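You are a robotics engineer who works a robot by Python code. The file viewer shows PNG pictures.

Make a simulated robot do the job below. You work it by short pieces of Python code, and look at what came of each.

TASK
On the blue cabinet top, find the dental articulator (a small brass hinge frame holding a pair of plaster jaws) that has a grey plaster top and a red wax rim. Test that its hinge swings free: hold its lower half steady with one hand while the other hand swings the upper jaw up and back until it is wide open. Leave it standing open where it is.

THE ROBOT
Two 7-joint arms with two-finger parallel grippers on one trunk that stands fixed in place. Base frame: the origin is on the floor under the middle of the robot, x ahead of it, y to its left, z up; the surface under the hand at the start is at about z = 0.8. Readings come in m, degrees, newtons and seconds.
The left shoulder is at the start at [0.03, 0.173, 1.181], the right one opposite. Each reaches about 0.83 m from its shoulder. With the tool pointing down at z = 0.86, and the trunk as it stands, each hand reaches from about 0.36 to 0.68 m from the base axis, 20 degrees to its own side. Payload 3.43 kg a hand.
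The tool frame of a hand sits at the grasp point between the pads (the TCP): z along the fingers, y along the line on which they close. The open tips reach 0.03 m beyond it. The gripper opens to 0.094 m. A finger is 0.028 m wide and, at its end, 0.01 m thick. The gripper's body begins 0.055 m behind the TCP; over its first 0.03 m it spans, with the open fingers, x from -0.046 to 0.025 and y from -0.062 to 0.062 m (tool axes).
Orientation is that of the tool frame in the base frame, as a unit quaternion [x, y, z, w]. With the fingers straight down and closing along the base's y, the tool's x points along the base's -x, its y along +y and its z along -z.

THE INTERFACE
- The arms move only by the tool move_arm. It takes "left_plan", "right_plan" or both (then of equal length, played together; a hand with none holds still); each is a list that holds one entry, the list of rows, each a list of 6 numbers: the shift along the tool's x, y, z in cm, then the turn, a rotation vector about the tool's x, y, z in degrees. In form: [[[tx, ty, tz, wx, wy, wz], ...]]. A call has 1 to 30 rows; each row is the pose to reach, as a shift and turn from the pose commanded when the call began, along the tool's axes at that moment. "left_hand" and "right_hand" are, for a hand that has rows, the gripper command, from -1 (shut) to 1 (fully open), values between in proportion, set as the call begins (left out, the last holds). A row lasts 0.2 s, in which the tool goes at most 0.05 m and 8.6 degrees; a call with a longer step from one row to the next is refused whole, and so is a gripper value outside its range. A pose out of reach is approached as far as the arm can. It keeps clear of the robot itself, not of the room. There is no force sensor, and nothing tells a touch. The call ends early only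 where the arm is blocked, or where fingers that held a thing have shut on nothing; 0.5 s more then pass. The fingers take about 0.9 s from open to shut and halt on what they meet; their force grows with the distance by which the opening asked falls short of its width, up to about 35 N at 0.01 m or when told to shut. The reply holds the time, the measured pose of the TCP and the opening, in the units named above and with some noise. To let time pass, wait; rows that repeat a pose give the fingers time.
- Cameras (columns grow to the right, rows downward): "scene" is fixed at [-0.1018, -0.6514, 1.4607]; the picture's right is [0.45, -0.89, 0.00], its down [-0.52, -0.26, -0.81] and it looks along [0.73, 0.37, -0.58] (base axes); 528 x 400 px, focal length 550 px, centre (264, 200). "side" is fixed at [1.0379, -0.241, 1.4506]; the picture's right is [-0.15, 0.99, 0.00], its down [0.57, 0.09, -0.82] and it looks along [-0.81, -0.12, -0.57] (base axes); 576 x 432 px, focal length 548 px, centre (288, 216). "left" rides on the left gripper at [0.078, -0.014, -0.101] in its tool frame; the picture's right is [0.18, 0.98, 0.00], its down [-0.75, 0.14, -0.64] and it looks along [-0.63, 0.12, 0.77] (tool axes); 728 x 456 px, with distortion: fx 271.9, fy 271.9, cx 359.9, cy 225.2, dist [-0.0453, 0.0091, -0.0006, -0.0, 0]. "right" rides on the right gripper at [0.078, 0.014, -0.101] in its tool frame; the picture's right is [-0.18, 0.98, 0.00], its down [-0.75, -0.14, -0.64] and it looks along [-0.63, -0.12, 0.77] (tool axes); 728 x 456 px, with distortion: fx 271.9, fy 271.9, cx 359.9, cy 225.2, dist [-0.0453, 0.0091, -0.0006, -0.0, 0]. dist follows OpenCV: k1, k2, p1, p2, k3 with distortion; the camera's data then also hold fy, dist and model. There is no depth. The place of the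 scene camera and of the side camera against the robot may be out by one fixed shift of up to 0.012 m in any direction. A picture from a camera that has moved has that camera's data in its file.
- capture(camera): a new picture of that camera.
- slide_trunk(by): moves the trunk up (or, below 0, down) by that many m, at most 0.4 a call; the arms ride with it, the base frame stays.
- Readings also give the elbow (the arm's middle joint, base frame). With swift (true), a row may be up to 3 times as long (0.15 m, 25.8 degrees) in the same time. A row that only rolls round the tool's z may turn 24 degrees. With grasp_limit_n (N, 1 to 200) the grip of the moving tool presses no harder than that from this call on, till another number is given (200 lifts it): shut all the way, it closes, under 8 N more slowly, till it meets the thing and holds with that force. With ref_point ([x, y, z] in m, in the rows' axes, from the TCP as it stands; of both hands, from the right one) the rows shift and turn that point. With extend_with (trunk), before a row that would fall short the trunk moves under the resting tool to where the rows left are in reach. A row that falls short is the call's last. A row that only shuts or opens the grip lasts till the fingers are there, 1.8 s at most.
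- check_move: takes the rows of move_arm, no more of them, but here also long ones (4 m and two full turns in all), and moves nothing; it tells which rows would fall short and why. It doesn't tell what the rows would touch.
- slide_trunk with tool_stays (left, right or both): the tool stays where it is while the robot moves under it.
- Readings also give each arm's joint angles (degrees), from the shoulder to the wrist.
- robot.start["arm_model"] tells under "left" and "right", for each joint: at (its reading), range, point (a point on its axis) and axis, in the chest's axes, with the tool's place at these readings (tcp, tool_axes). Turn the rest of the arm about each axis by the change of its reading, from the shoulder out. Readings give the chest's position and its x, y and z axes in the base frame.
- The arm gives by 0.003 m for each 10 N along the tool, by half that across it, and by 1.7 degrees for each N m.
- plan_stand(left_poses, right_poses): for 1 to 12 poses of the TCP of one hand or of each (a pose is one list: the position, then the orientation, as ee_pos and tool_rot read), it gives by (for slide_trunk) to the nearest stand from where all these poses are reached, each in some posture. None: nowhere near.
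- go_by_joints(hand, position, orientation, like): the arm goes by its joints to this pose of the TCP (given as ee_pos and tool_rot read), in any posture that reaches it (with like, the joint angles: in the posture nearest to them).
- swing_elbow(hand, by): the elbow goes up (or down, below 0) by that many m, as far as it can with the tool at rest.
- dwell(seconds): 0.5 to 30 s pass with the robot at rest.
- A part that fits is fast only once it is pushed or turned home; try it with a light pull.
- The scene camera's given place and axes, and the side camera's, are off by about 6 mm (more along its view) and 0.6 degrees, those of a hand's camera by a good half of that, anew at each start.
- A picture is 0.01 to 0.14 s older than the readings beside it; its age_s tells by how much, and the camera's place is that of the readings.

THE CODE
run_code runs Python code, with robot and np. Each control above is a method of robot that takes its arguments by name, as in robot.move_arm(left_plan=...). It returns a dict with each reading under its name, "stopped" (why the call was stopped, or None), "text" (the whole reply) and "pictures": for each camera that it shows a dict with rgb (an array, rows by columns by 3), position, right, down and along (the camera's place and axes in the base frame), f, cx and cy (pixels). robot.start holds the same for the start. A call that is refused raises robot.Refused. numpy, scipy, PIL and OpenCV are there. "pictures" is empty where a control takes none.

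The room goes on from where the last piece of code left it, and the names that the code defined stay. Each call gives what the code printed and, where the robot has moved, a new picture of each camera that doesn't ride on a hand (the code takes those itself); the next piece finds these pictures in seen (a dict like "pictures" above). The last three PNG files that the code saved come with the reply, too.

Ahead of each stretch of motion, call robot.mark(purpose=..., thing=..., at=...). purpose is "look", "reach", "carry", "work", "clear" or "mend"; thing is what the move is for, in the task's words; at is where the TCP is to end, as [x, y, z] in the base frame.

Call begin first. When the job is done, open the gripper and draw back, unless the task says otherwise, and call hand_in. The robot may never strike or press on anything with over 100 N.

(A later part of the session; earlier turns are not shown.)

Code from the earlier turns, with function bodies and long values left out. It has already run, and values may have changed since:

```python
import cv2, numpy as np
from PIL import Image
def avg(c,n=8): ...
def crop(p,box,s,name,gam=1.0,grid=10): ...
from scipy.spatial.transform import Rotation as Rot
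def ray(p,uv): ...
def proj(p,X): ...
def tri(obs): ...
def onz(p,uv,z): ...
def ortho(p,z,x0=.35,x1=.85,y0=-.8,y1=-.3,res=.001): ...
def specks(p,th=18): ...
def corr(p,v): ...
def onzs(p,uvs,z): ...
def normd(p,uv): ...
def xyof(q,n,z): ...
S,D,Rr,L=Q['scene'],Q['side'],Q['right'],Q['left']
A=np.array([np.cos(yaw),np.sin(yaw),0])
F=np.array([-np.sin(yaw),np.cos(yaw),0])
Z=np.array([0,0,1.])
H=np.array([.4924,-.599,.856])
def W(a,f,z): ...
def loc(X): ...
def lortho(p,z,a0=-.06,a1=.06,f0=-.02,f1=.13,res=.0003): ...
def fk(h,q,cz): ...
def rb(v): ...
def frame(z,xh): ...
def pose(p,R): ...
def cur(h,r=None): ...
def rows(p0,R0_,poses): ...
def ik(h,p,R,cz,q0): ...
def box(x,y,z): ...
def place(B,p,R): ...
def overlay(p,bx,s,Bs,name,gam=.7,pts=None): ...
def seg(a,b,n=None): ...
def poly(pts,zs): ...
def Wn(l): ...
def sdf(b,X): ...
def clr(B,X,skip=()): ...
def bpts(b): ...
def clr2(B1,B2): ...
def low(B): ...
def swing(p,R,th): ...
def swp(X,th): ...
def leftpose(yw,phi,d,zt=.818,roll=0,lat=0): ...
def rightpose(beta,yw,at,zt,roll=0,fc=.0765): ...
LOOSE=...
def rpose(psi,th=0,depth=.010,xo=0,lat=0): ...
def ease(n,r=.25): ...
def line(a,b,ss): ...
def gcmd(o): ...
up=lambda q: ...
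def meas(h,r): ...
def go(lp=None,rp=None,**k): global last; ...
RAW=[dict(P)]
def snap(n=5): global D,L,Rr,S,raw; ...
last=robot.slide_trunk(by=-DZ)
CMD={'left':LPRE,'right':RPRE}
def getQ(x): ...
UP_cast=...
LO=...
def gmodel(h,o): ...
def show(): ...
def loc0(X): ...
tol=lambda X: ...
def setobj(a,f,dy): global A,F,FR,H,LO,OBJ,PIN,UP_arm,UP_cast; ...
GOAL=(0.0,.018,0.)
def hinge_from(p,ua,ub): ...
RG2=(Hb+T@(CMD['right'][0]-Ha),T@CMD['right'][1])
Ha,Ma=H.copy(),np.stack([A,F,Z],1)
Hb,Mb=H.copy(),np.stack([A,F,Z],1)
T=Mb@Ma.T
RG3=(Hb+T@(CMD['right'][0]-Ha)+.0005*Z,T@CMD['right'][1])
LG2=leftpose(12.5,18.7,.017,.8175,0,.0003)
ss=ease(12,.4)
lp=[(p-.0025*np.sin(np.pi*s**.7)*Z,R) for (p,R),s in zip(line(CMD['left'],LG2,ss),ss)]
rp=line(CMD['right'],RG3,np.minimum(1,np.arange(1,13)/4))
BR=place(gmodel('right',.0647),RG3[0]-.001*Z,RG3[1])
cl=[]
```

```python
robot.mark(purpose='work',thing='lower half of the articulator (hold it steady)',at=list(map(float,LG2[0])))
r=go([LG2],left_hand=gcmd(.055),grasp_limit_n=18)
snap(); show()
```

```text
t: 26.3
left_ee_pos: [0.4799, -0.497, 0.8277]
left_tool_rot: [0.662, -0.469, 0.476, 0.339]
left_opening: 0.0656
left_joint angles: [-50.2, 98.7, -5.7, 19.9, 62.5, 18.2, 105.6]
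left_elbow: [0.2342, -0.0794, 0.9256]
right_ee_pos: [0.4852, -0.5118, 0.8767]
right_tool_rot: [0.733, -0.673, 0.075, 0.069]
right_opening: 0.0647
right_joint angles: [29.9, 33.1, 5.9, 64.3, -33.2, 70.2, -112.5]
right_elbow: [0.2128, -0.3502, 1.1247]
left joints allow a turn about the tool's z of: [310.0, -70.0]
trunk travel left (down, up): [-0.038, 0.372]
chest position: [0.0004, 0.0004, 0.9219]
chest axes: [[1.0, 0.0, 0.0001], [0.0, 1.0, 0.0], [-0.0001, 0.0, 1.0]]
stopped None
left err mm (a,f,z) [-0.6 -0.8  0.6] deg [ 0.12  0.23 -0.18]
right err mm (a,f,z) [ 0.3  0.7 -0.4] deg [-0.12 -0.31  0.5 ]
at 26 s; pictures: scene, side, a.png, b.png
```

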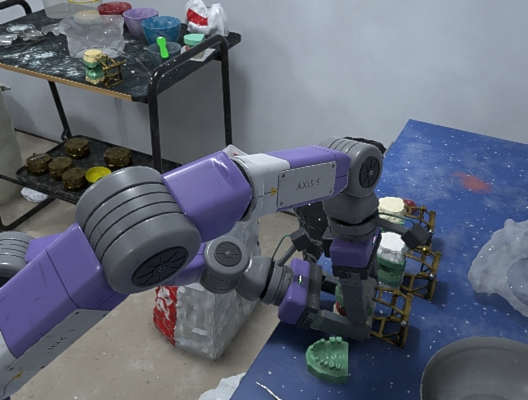

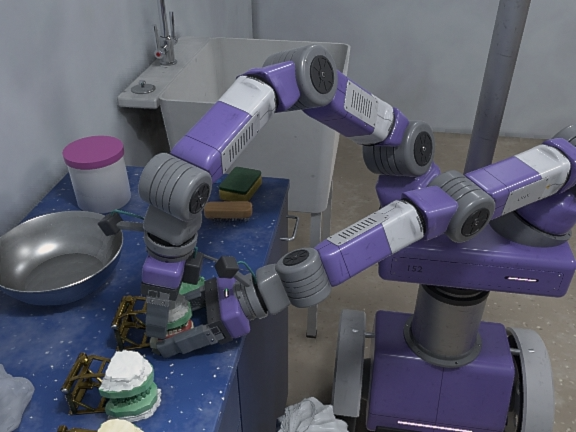

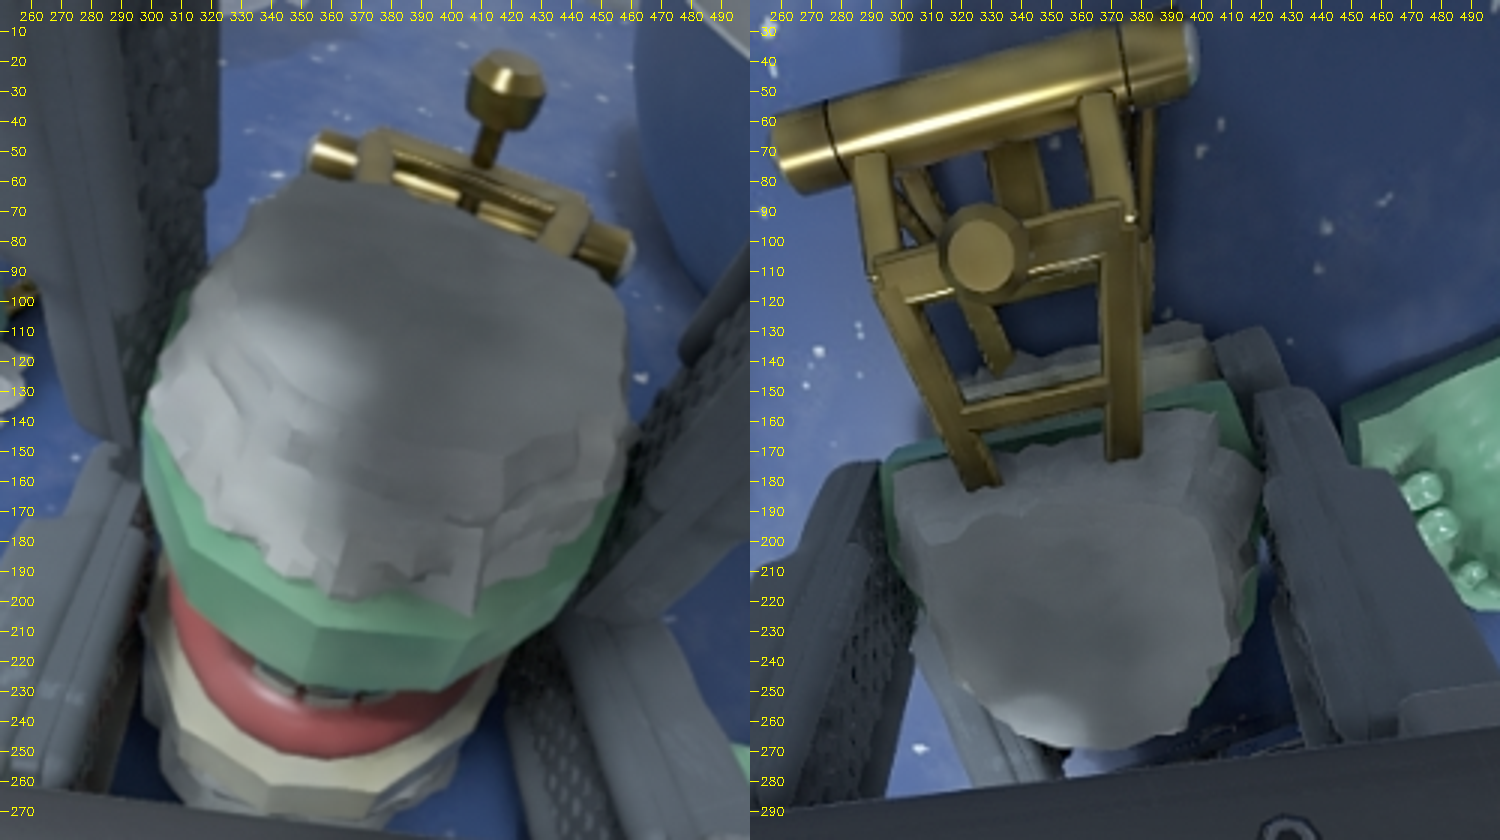

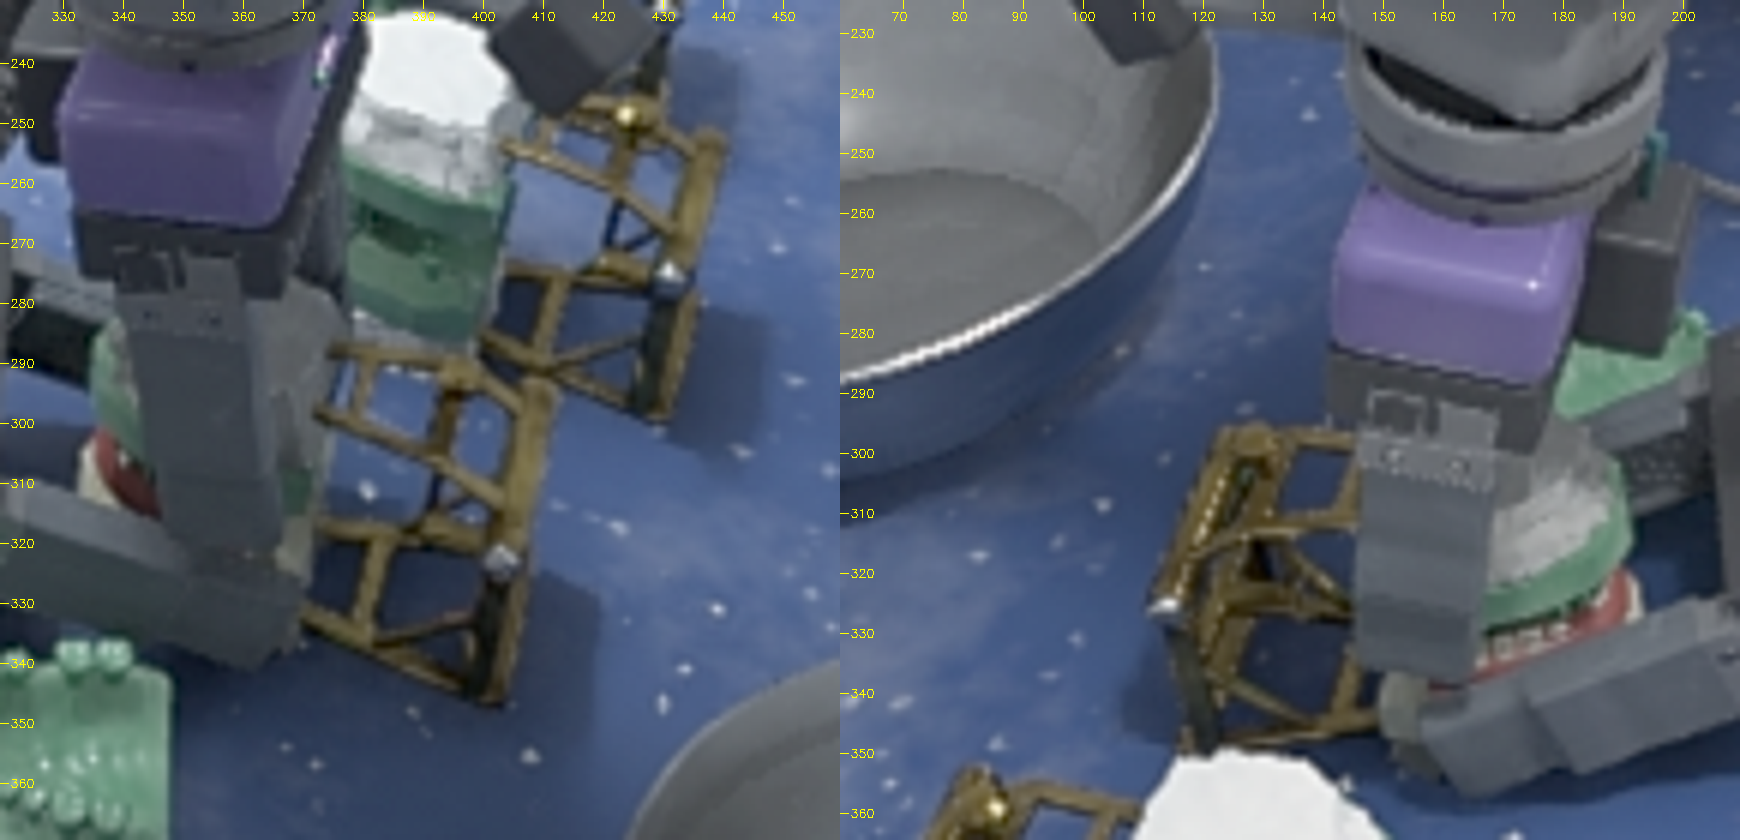

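```python
hinge_from(Rr,(275.7,66),(375.5,41.5))
print(loc0(onz(S,(403.2,323),.856)),loc0(onz(D,(113.3,325.5),.856)))
setobj(.003,.0183,0); PIN=W(0,.063,.860)
RS=CMD['right']; pm,Rm=meas('right',last); pin_t=Rm.T@(PIN-pm); print('pin in tool',pin_t)
def sw(th,dpsi=None,dr=0):
    if dpsi is None: dpsi=np.interp(th,[0,45,90,120,140],[0,0,6,12,16])
    R=Rot.from_rotvec(-A*np.radians(dpsi)).as_matrix()@RS[1]; q=swp(PIN,th); q=q+dr*(q-H)/np.linalg.norm(q-H)
    return RS[0]+q-PIN-(R-RS[1])@pin_t,R
print(robot.check_move(right_plan=[rows(*CMD['right'],[sw(t) for t in range(10,141,10)])])['text'])
REF={'L':L,'S':S,'D':D,'R':Rr}
robot.mark(purpose='work',thing='upper jaw of the articulator (swing it up and back)',at=list(map(float,sw(45)[0])))
r=go(None,[sw(45*s) for s in ease(12,.3)])
snap(); show()
```

```text
hinge [0.0046 0.0197] yaw -0.74 len 0.0446
[-0.027   0.0182  0.856 ] [0.0329 0.0182 0.856 ]
pin in tool [ 0.0026 -0.0003  0.0176]
every row is in reach
t: 29.0
left_ee_pos: [0.4797, -0.4969, 0.8278]
left_tool_rot: [0.661, -0.471, 0.476, 0.337]
left_opening: 0.0656
left_joint angles: [-50.1, 97.8, -4.1, 21.7, 63.2, 17.2, 102.9]
left_elbow: [0.2361, -0.0795, 0.9269]
right_ee_pos: [0.4879, -0.5329, 0.9199]
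right_tool_rot: [0.733, -0.672, 0.073, 0.07]
right_opening: 0.0647
right_joint angles: [29.9, 35.4, 6.3, 51.1, -32.2, 79.7, -118.4]
right_elbow: [0.2188, -0.3557, 1.1134]
right joints allow a turn about the tool's z of: [310.0, -60.0]
trunk travel left (down, up): [-0.038, 0.372]
chest position: [0.0005, 0.0004, 0.9219]
chest axes: [[1.0, 0.0, -0.0001], [0.0, 1.0, 0.0], [0.0001, 0.0, 1.0]]
stopped None
left err mm (a,f,z) [-0.8 -0.7  0.7] deg [0.12 0.1  0.13]
right err mm (a,f,z) [ 0.6  0.7 -0.5] deg [-0.35 -0.39  0.39]
at 29 s; pictures: scene, side, a.png, b.png
```

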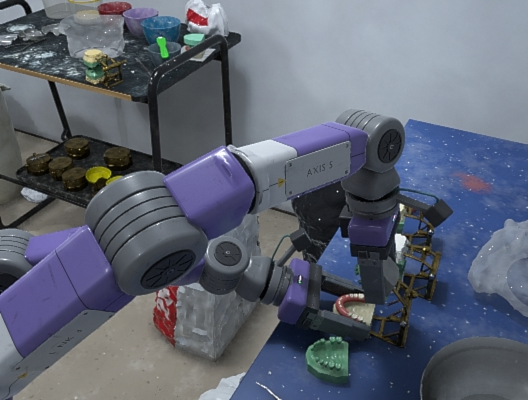

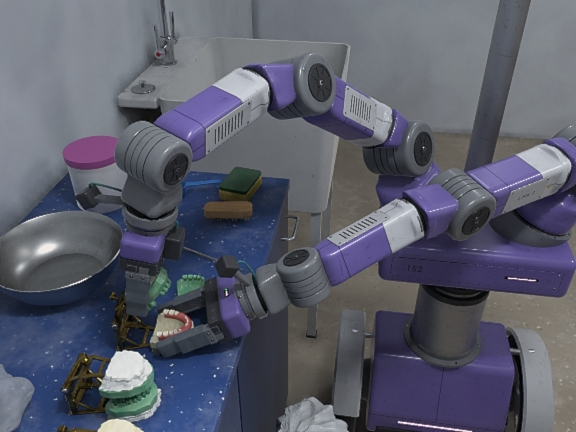

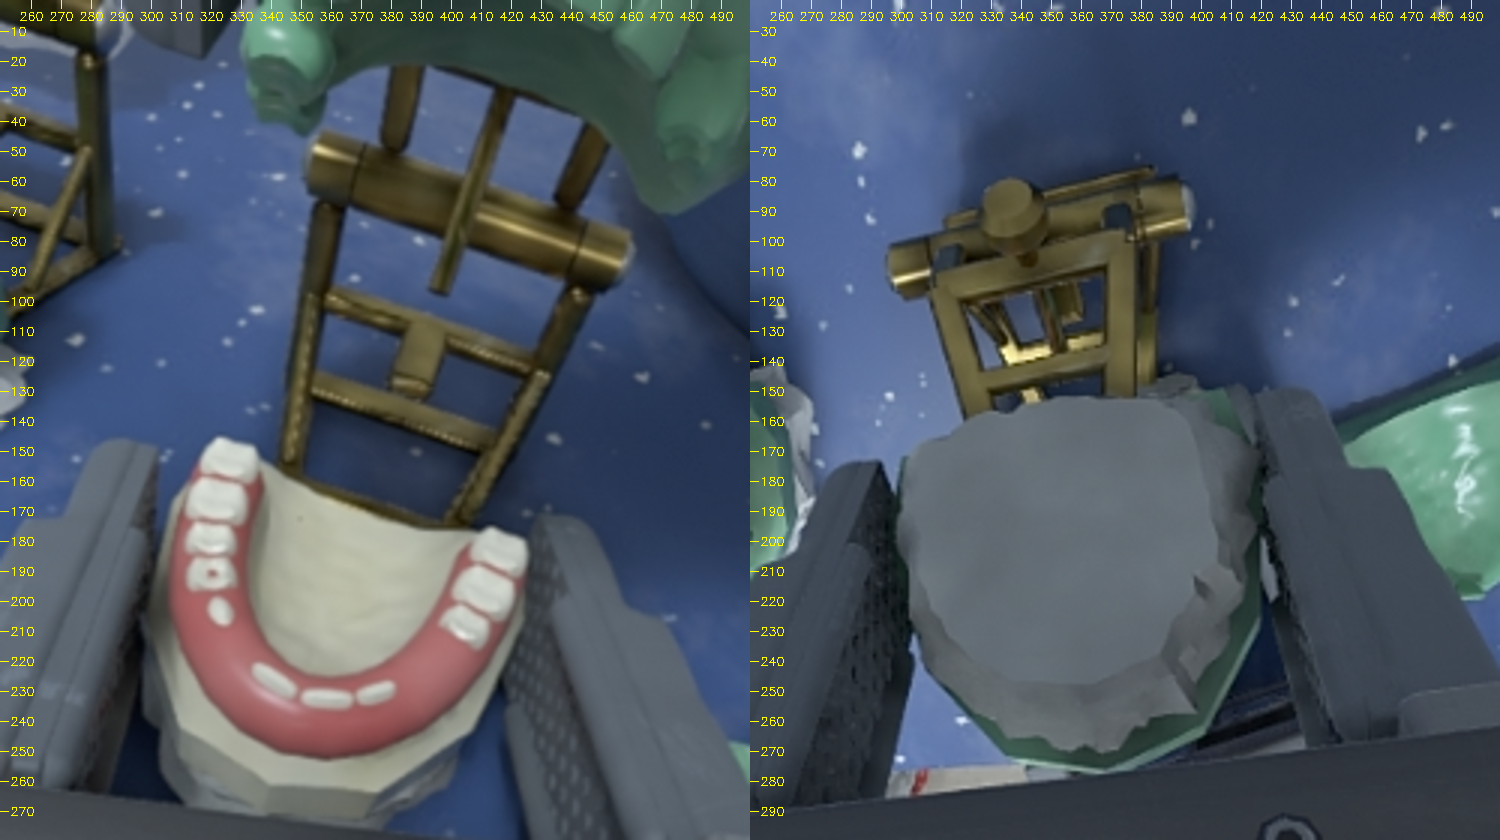

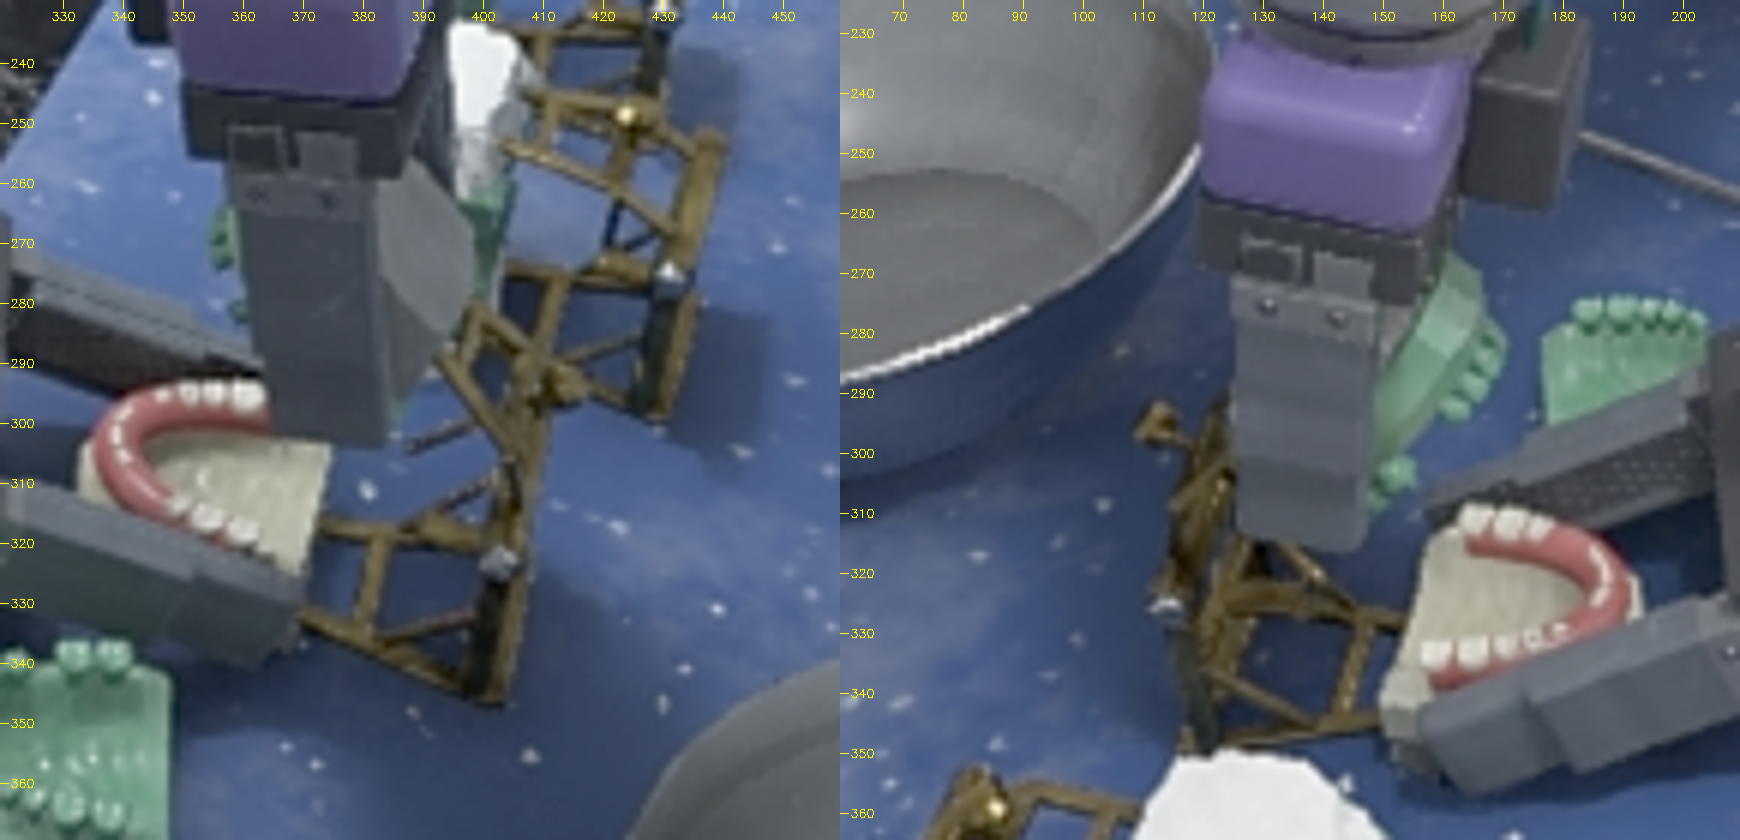

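```python
def ang(p,uv,l):
    ths=np.arange(0,180,.1); X=np.array([swp(W(*l),t) for t in ths]); d=np.linalg.norm(proj(p,X)-uv,axis=1); return ths[d.argmin()].round(1),d.min().round(1)
a1=ang(Rr,(368,277),(0,.1077,.862)); print(a1,ang(Rr,(336.5,85),(0,.0192,.8841)))
assert a1[0]>40
robot.mark(purpose='work',thing='upper jaw of the articulator (swing it up and back)',at=list(map(float,sw(100)[0])))
r=go(None,[sw(45+55*s) for s in ease(14,.3)])
snap(); show()
```

```text
(np.float64(45.6), np.float64(0.4)) (np.float64(46.9), np.float64(0.6))
t: 32.2
left_ee_pos: [0.4798, -0.497, 0.8278]
left_tool_rot: [0.659, -0.472, 0.477, 0.339]
left_opening: 0.0656
left_joint angles: [-50.1, 98.7, -5.2, 19.8, 62.6, 18.4, 104.5]
left_elbow: [0.2325, -0.0774, 0.9255]
right_ee_pos: [0.4931, -0.5861, 0.9345]
right_tool_rot: [0.728, -0.664, 0.127, 0.116]
right_opening: 0.0647
right_joint angles: [30.5, 40.4, 3.9, 39.4, -36.5, 79.3, -123.6]
right_elbow: [0.2319, -0.3631, 1.0883]
right joints allow a turn about the tool's z of: [310.0, -50.0]
trunk travel left (down, up): [-0.038, 0.372]
chest position: [0.0004, 0.0004, 0.9219]
chest axes: [[1.0, 0.0, 0.0001], [0.0, 1.0, -0.0001], [-0.0001, 0.0001, 1.0]]
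stopped None
left err mm (a,f,z) [-0.7 -0.8  0.7] deg [-0.11  0.35  0.25]
right err mm (a,f,z) [-0.4  1.6  1.1] deg [-0.22 -0.19  0.08]
at 32 s; pictures: scene, side, a.png, b.png
```

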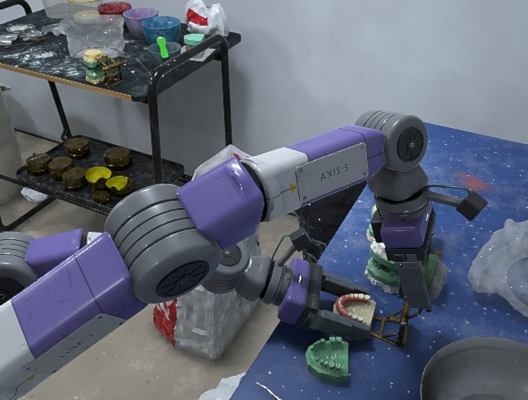

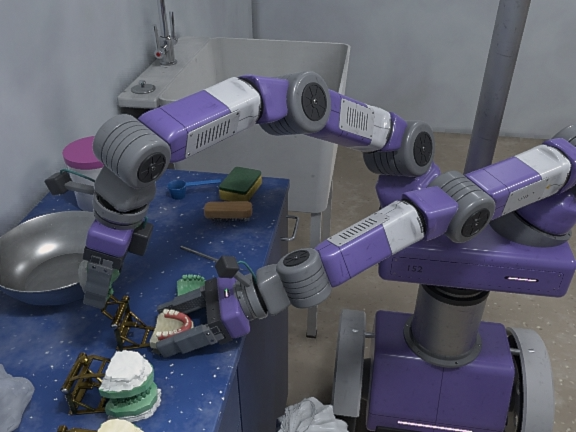

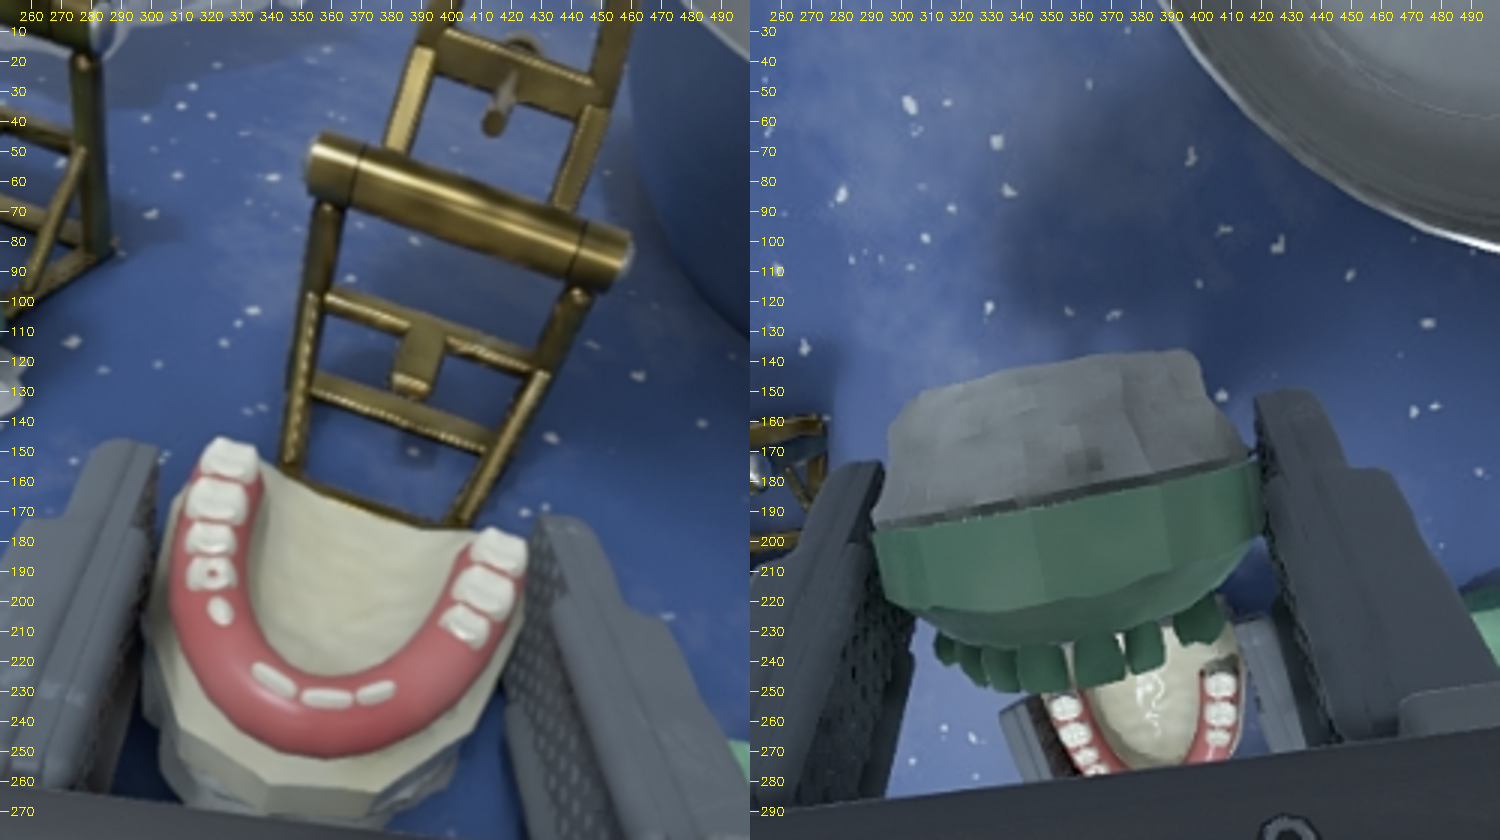

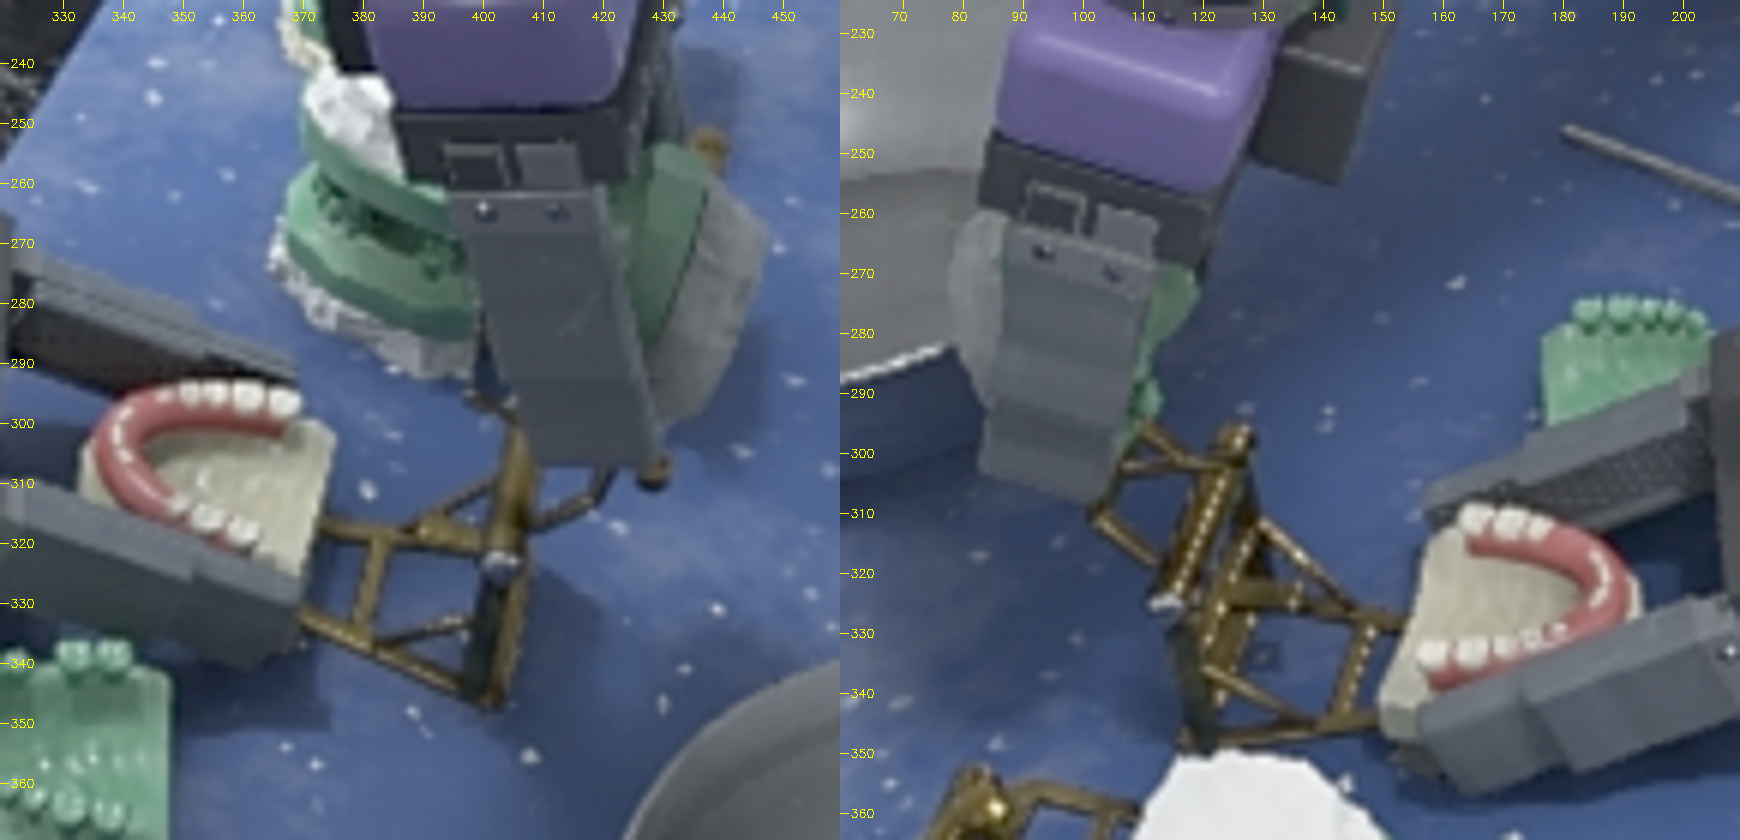

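```python
def jaw_angle(p):
    a=p['rgb'].astype(float); g=(a[...,1]-a[...,0])/(a[...,1]+a[...,0]+1); col=g[150:240,339:348].mean(1)
    i=np.argmax(col>.11); v=150+i-1+(.11-col[i-1])/(col[i]-col[i-1])
    return ang(p,(343,v),(0,.1077,.862))[0],round(v,1)
def shift(p,q,bx):
    f=lambda z:cv2.cvtColor(z['rgb'][bx[1]:bx[3],bx[0]:bx[2]],cv2.COLOR_RGB2GRAY).astype(np.float32)
    _,w=cv2.findTransformECC(f(p),f(q),np.eye(2,3,dtype=np.float32),cv2.MOTION_TRANSLATION); return w[:,2].round(2)
REF={'L':L,'S':S,'D':D,'R':Rr}
def state(): return jaw_angle(Rr),shift(REF['S'],S,(332,290,376,322)),shift(REF['L'],L,(310,100,440,260))
prev=state(); print(prev); TH=100
import io,contextlib
robot.mark(purpose='work',thing='upper jaw of the articulator (swing it wide open)',at=list(map(float,sw(118)[0])))
for th in (106,112,118):
    with contextlib.redirect_stdout(io.StringIO()) as o: r=go(None,[sw(t) for t in np.linspace(TH,th,4)[1:]])
    print(th,o.getvalue().splitlines()[-3:],r['right_opening'])
    snap(3); s_=state(); print('  ',s_); d=s_[0][0]-prev[0][0]; prev=s_; TH=th
    if d<4.3 or np.abs(s_[1]).max()>.4 or r['stopped']: break
show()
```

```text
((np.float64(100.3), np.float64(187.6)), array([0., 0.], dtype=float32), array([-0., -0.], dtype=float32))
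106 ['stopped None', 'left err mm (a,f,z) [-0.7 -0.7  0.7] deg [-0.21  0.24  0.28]', 'right err mm (a,f,z) [-0.2  0.2  0.2] deg [ 0.03 -0.39  0.11]'] 0.065
   ((np.float64(106.7), np.float64(171.2)), array([-0.09,  0.01], dtype=float32), array([-0.02,  0.  ], dtype=float32))
112 ['stopped None', 'left err mm (a,f,z) [-0.8 -0.5  0.6] deg [-0.48  0.46  0.17]', 'right err mm (a,f,z) [ 0.2  1.3 -0.8] deg [-0.08 -0.26  0.24]'] 0.065
   ((np.float64(112.9), np.float64(155.2)), array([-0.19,  0.05], dtype=float32), array([-0.05, -0.  ], dtype=float32))
118 ['stopped None', 'left err mm (a,f,z) [-1.2 -1.5  0.6] deg [-0.13  0.45  0.12]', 'right err mm (a,f,z) [-0.3  2.7  1.8] deg [ 0.11 -0.23  0.1 ]'] 0.065
   ((np.float64(116.0), np.float64(149.3)), array([ 0.11, -0.28], dtype=float32), array([-0.09, -0.16], dtype=float32))
at 35 s; pictures: scene, side, a.png, b.png
```

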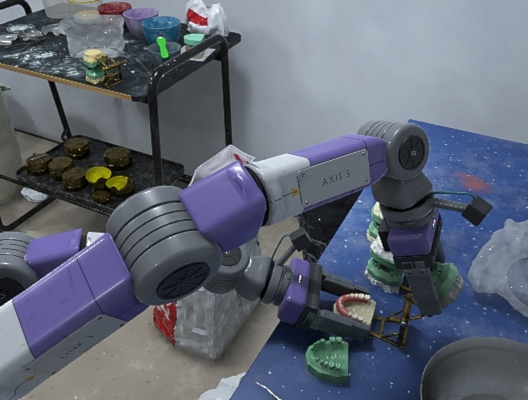

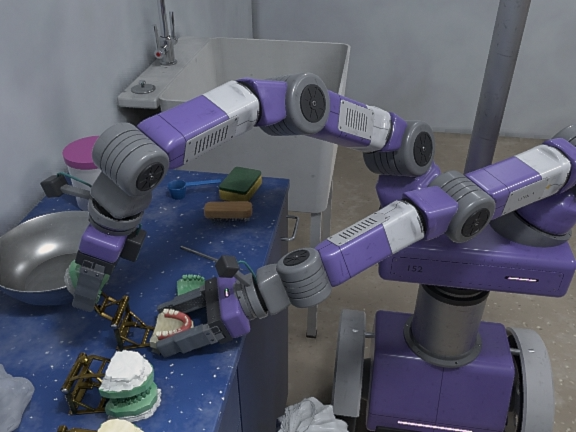

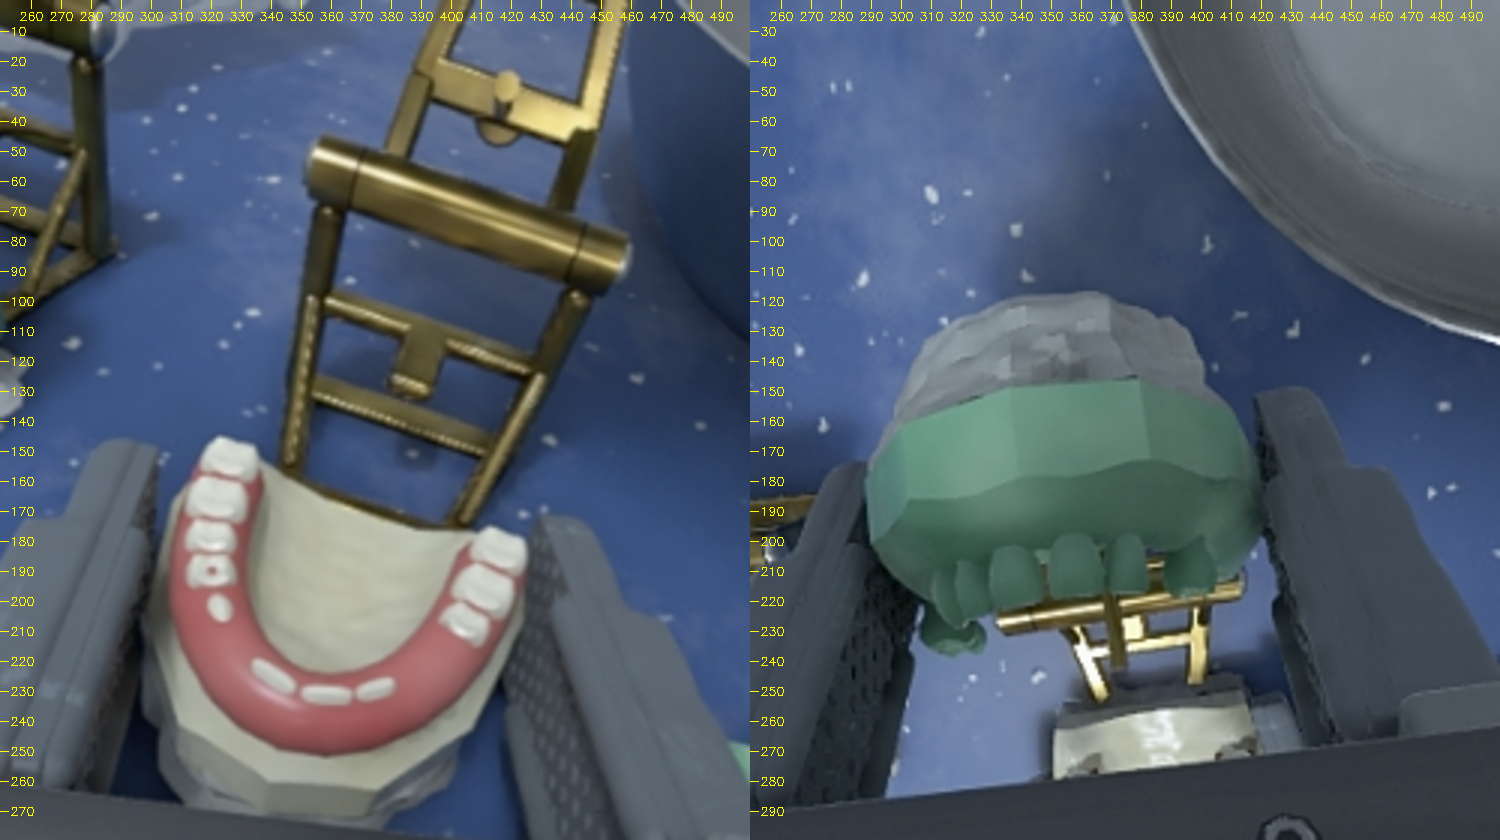

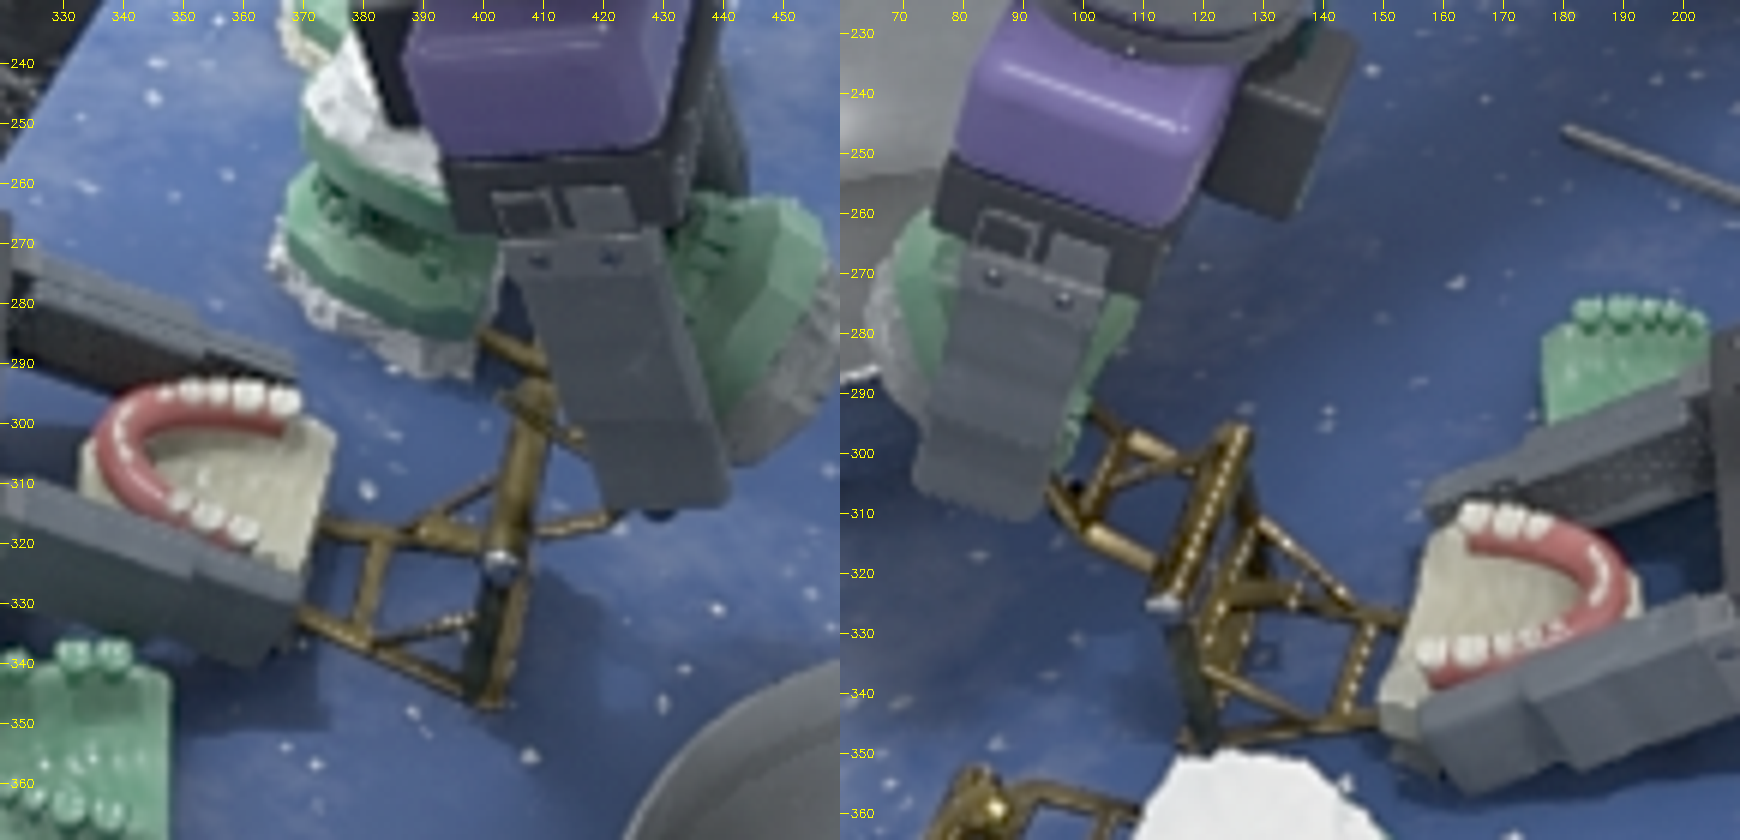

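```python
robot.mark(purpose='clear',thing='upper jaw of the articulator',at=list(map(float,sw(116)[0])))
r=go(None,[sw(117),sw(116.3),sw(116)],right_hand=gcmd(.088))
snap(); print(state()); show()
```

```text
t: 36.6
left_ee_pos: [0.4797, -0.4963, 0.8271]
left_tool_rot: [0.66, -0.472, 0.476, 0.34]
left_opening: 0.0655
left_joint angles: [-50.1, 98.7, -5.2, 20.0, 62.6, 18.1, 104.6]
left_elbow: [0.2334, -0.0779, 0.9265]
right_ee_pos: [0.4949, -0.6018, 0.926]
right_tool_rot: [0.724, -0.661, 0.147, 0.133]
right_opening: 0.088
right_joint angles: [30.9, 41.0, 2.7, 40.1, -38.1, 75.7, -123.0]
right_elbow: [0.2361, -0.3637, 1.0898]
right joints allow a turn about the tool's z of: [310.0, -50.0]
trunk travel left (down, up): [-0.038, 0.372]
chest position: [0.0003, 0.0005, 0.9219]
chest axes: [[1.0, 0.0, 0.0003], [0.0, 1.0, -0.0001], [-0.0003, 0.0001, 1.0]]
stopped None
left err mm (a,f,z) [-0.7 -0.1 -0. ] deg [-0.2   0.28  0.1 ]
right err mm (a,f,z) [-0.4  1.3 -0.4] deg [-0.2  -0.33  0.13]
((np.float64(115.7), np.float64(153.3)), array([-0.03, -0.31], dtype=float32), array([-0.24,  0.09], dtype=float32))
at 37 s; pictures: scene, side, a.png, b.png
```

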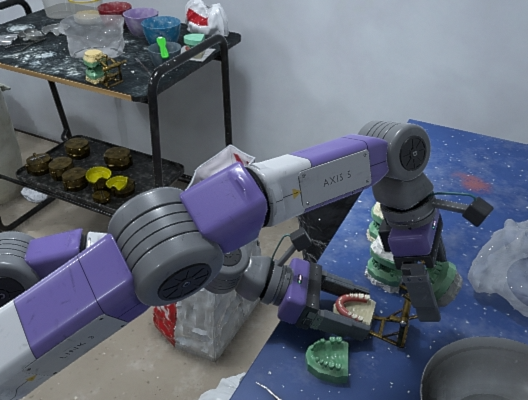

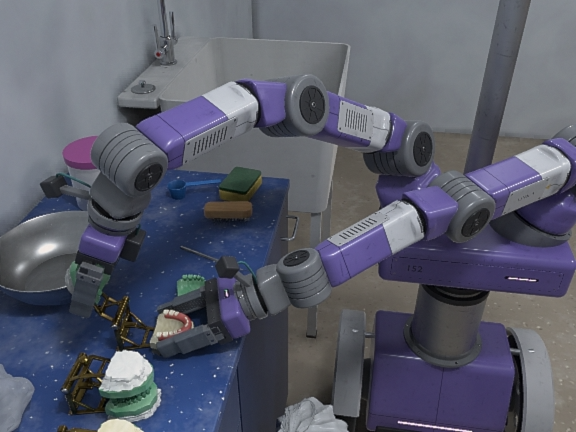

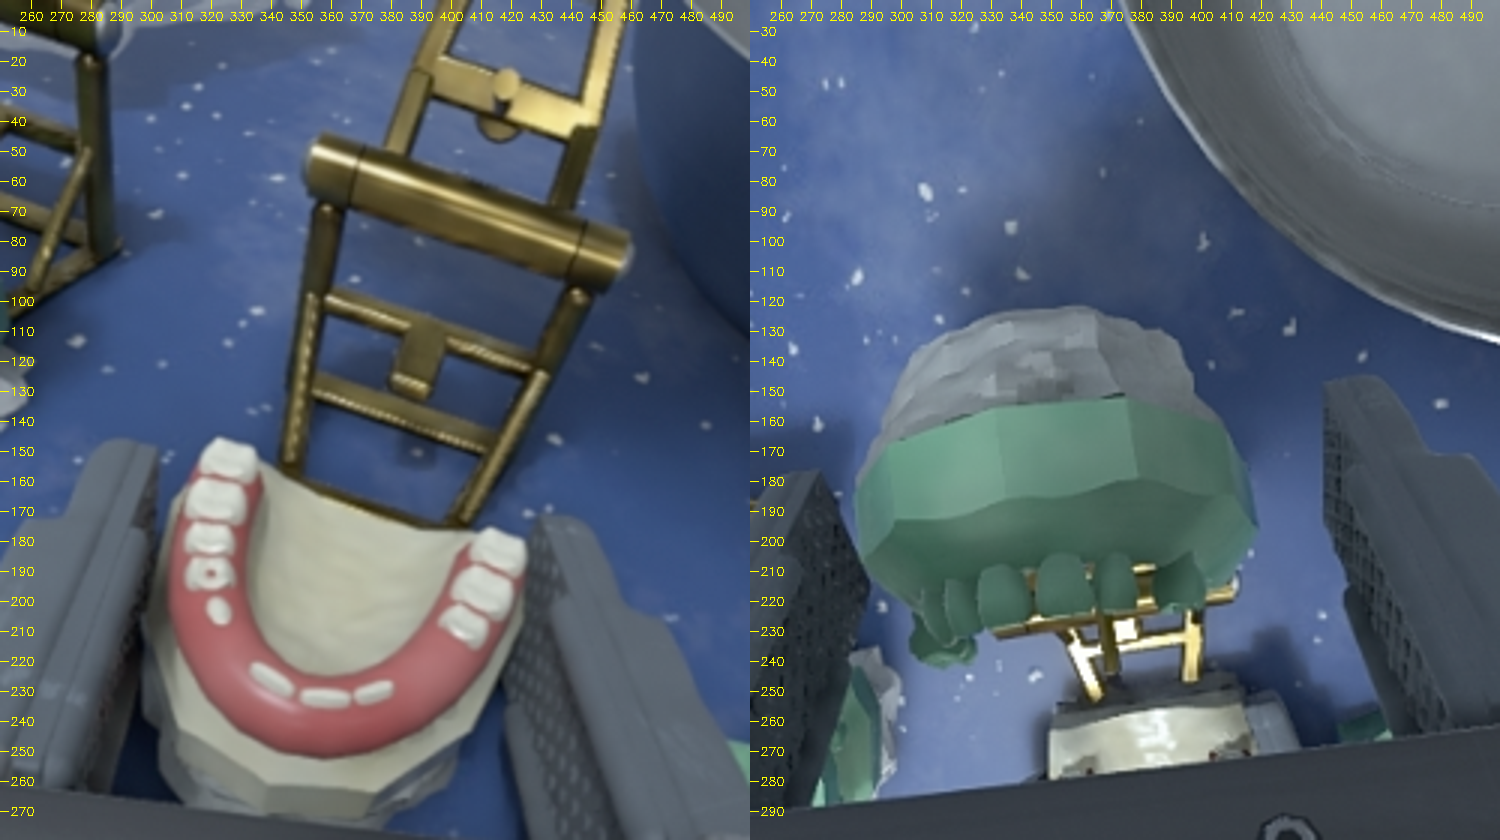

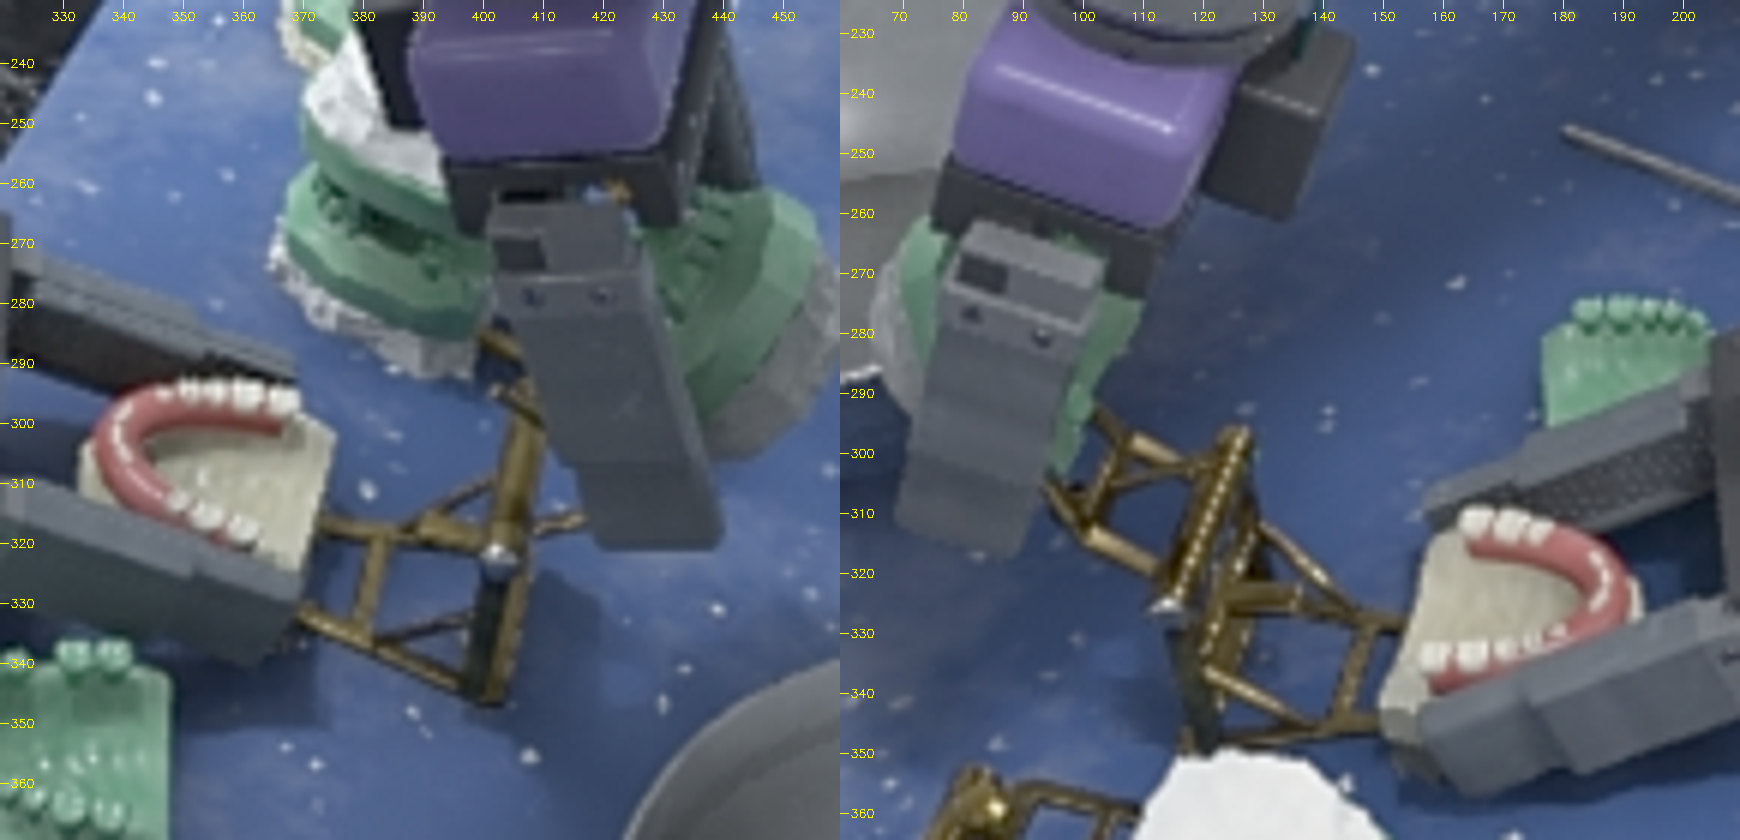

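```python
n=17
REND=(CMD['right'][0]+.115*F-.0*A+.085*Z,CMD['right'][1])
LEND=(LG2[0]-.11*LG2[1][:,2]+.02*Z,LG2[1])
rp=line(CMD['right'],REND,ease(n,.3))
ss=ease(n-5,.4)
lp=[LG2]*5+[(p+.006*np.sin(np.pi*s**.5)*Z,R) for (p,R),s in zip(line(LG2,LEND,ss),ss)]
UO=swp(UP_cast,115.5); cl=[]
for a_,b_ in zip(lp,rp):
    BL=place(gmodel('left',.072),*a_);BR=place(gmodel('right',.094),*b_); cl.append((clr(BL,LOOSE)[0],clr(BL,LO)[0],clr(BR,UO)[0],clr2(BL,BR)[0]))
print(np.array(cl).min(0)); t_=robot.check_move(left_plan=[rows(*CMD['left'],lp)],right_plan=[rows(*CMD['right'],rp)])['text']; print(t_)
assert np.min(cl)>1.5 and t_.startswith('every')
robot.mark(purpose='clear',thing='dental articulator, left standing open',at=list(map(float,LEND[0])))
r=go(lp,rp,left_hand=gcmd(.072),right_hand=1)
snap()
Image.fromarray(np.vstack([L['rgb'],Rr['rgb']])).save('a.png')
Image.fromarray(np.hstack([crop(S,(300,230,475,390),5,None,.7),crop(D,(50,225,225,385),5,None,.7)])).save('b.png')
df=lambda a,b:np.clip(3*np.abs(a['rgb'].astype(int)-b['rgb']),0,255).astype(np.uint8)
Image.fromarray(np.hstack([df(S,RAW[0]['scene']),df(D,RAW[0]['side'])[32:]])).save('c.png')
```

```text
[ 2.7  2.9 14.4 76.1]
every row is in reach
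t: 40.4
left_ee_pos: [0.4456, -0.3993, 0.884]
left_tool_rot: [0.662, -0.472, 0.474, 0.338]
left_opening: 0.0725
left_joint angles: [-14.8, 82.0, 58.5, 78.5, 48.8, -19.0, 59.8]
left_elbow: [0.3325, 0.0785, 0.9855]
right_ee_pos: [0.4823, -0.4891, 1.0105]
right_tool_rot: [0.724, -0.661, 0.147, 0.133]
right_opening: 0.0937
right_joint angles: [17.5, 25.2, 2.7, 59.1, -41.8, 81.9, -109.9]
right_elbow: [0.1908, -0.3165, 1.1663]
left joints allow a turn about the tool's z of: [360.0, -160.0]
right joints allow a turn about the tool's z of: [290.0, -60.0]
trunk travel left (down, up): [-0.038, 0.372]
chest position: [0.0006, 0.0004, 0.9218]
chest axes: [[1.0, 0.0, -0.0001], [0.0, 1.0, 0.0001], [0.0001, -0.0001, 1.0]]
stopped None
left err mm (a,f,z) [-0.9 -1.5  1.6] deg [-0.08 -0.09  0.02]
right err mm (a,f,z) [ 0.1 -0.3 -0.9] deg [-0.2  -0.33  0.13]
at 40 s; pictures: scene, side, a.png, b.png, c.png
```

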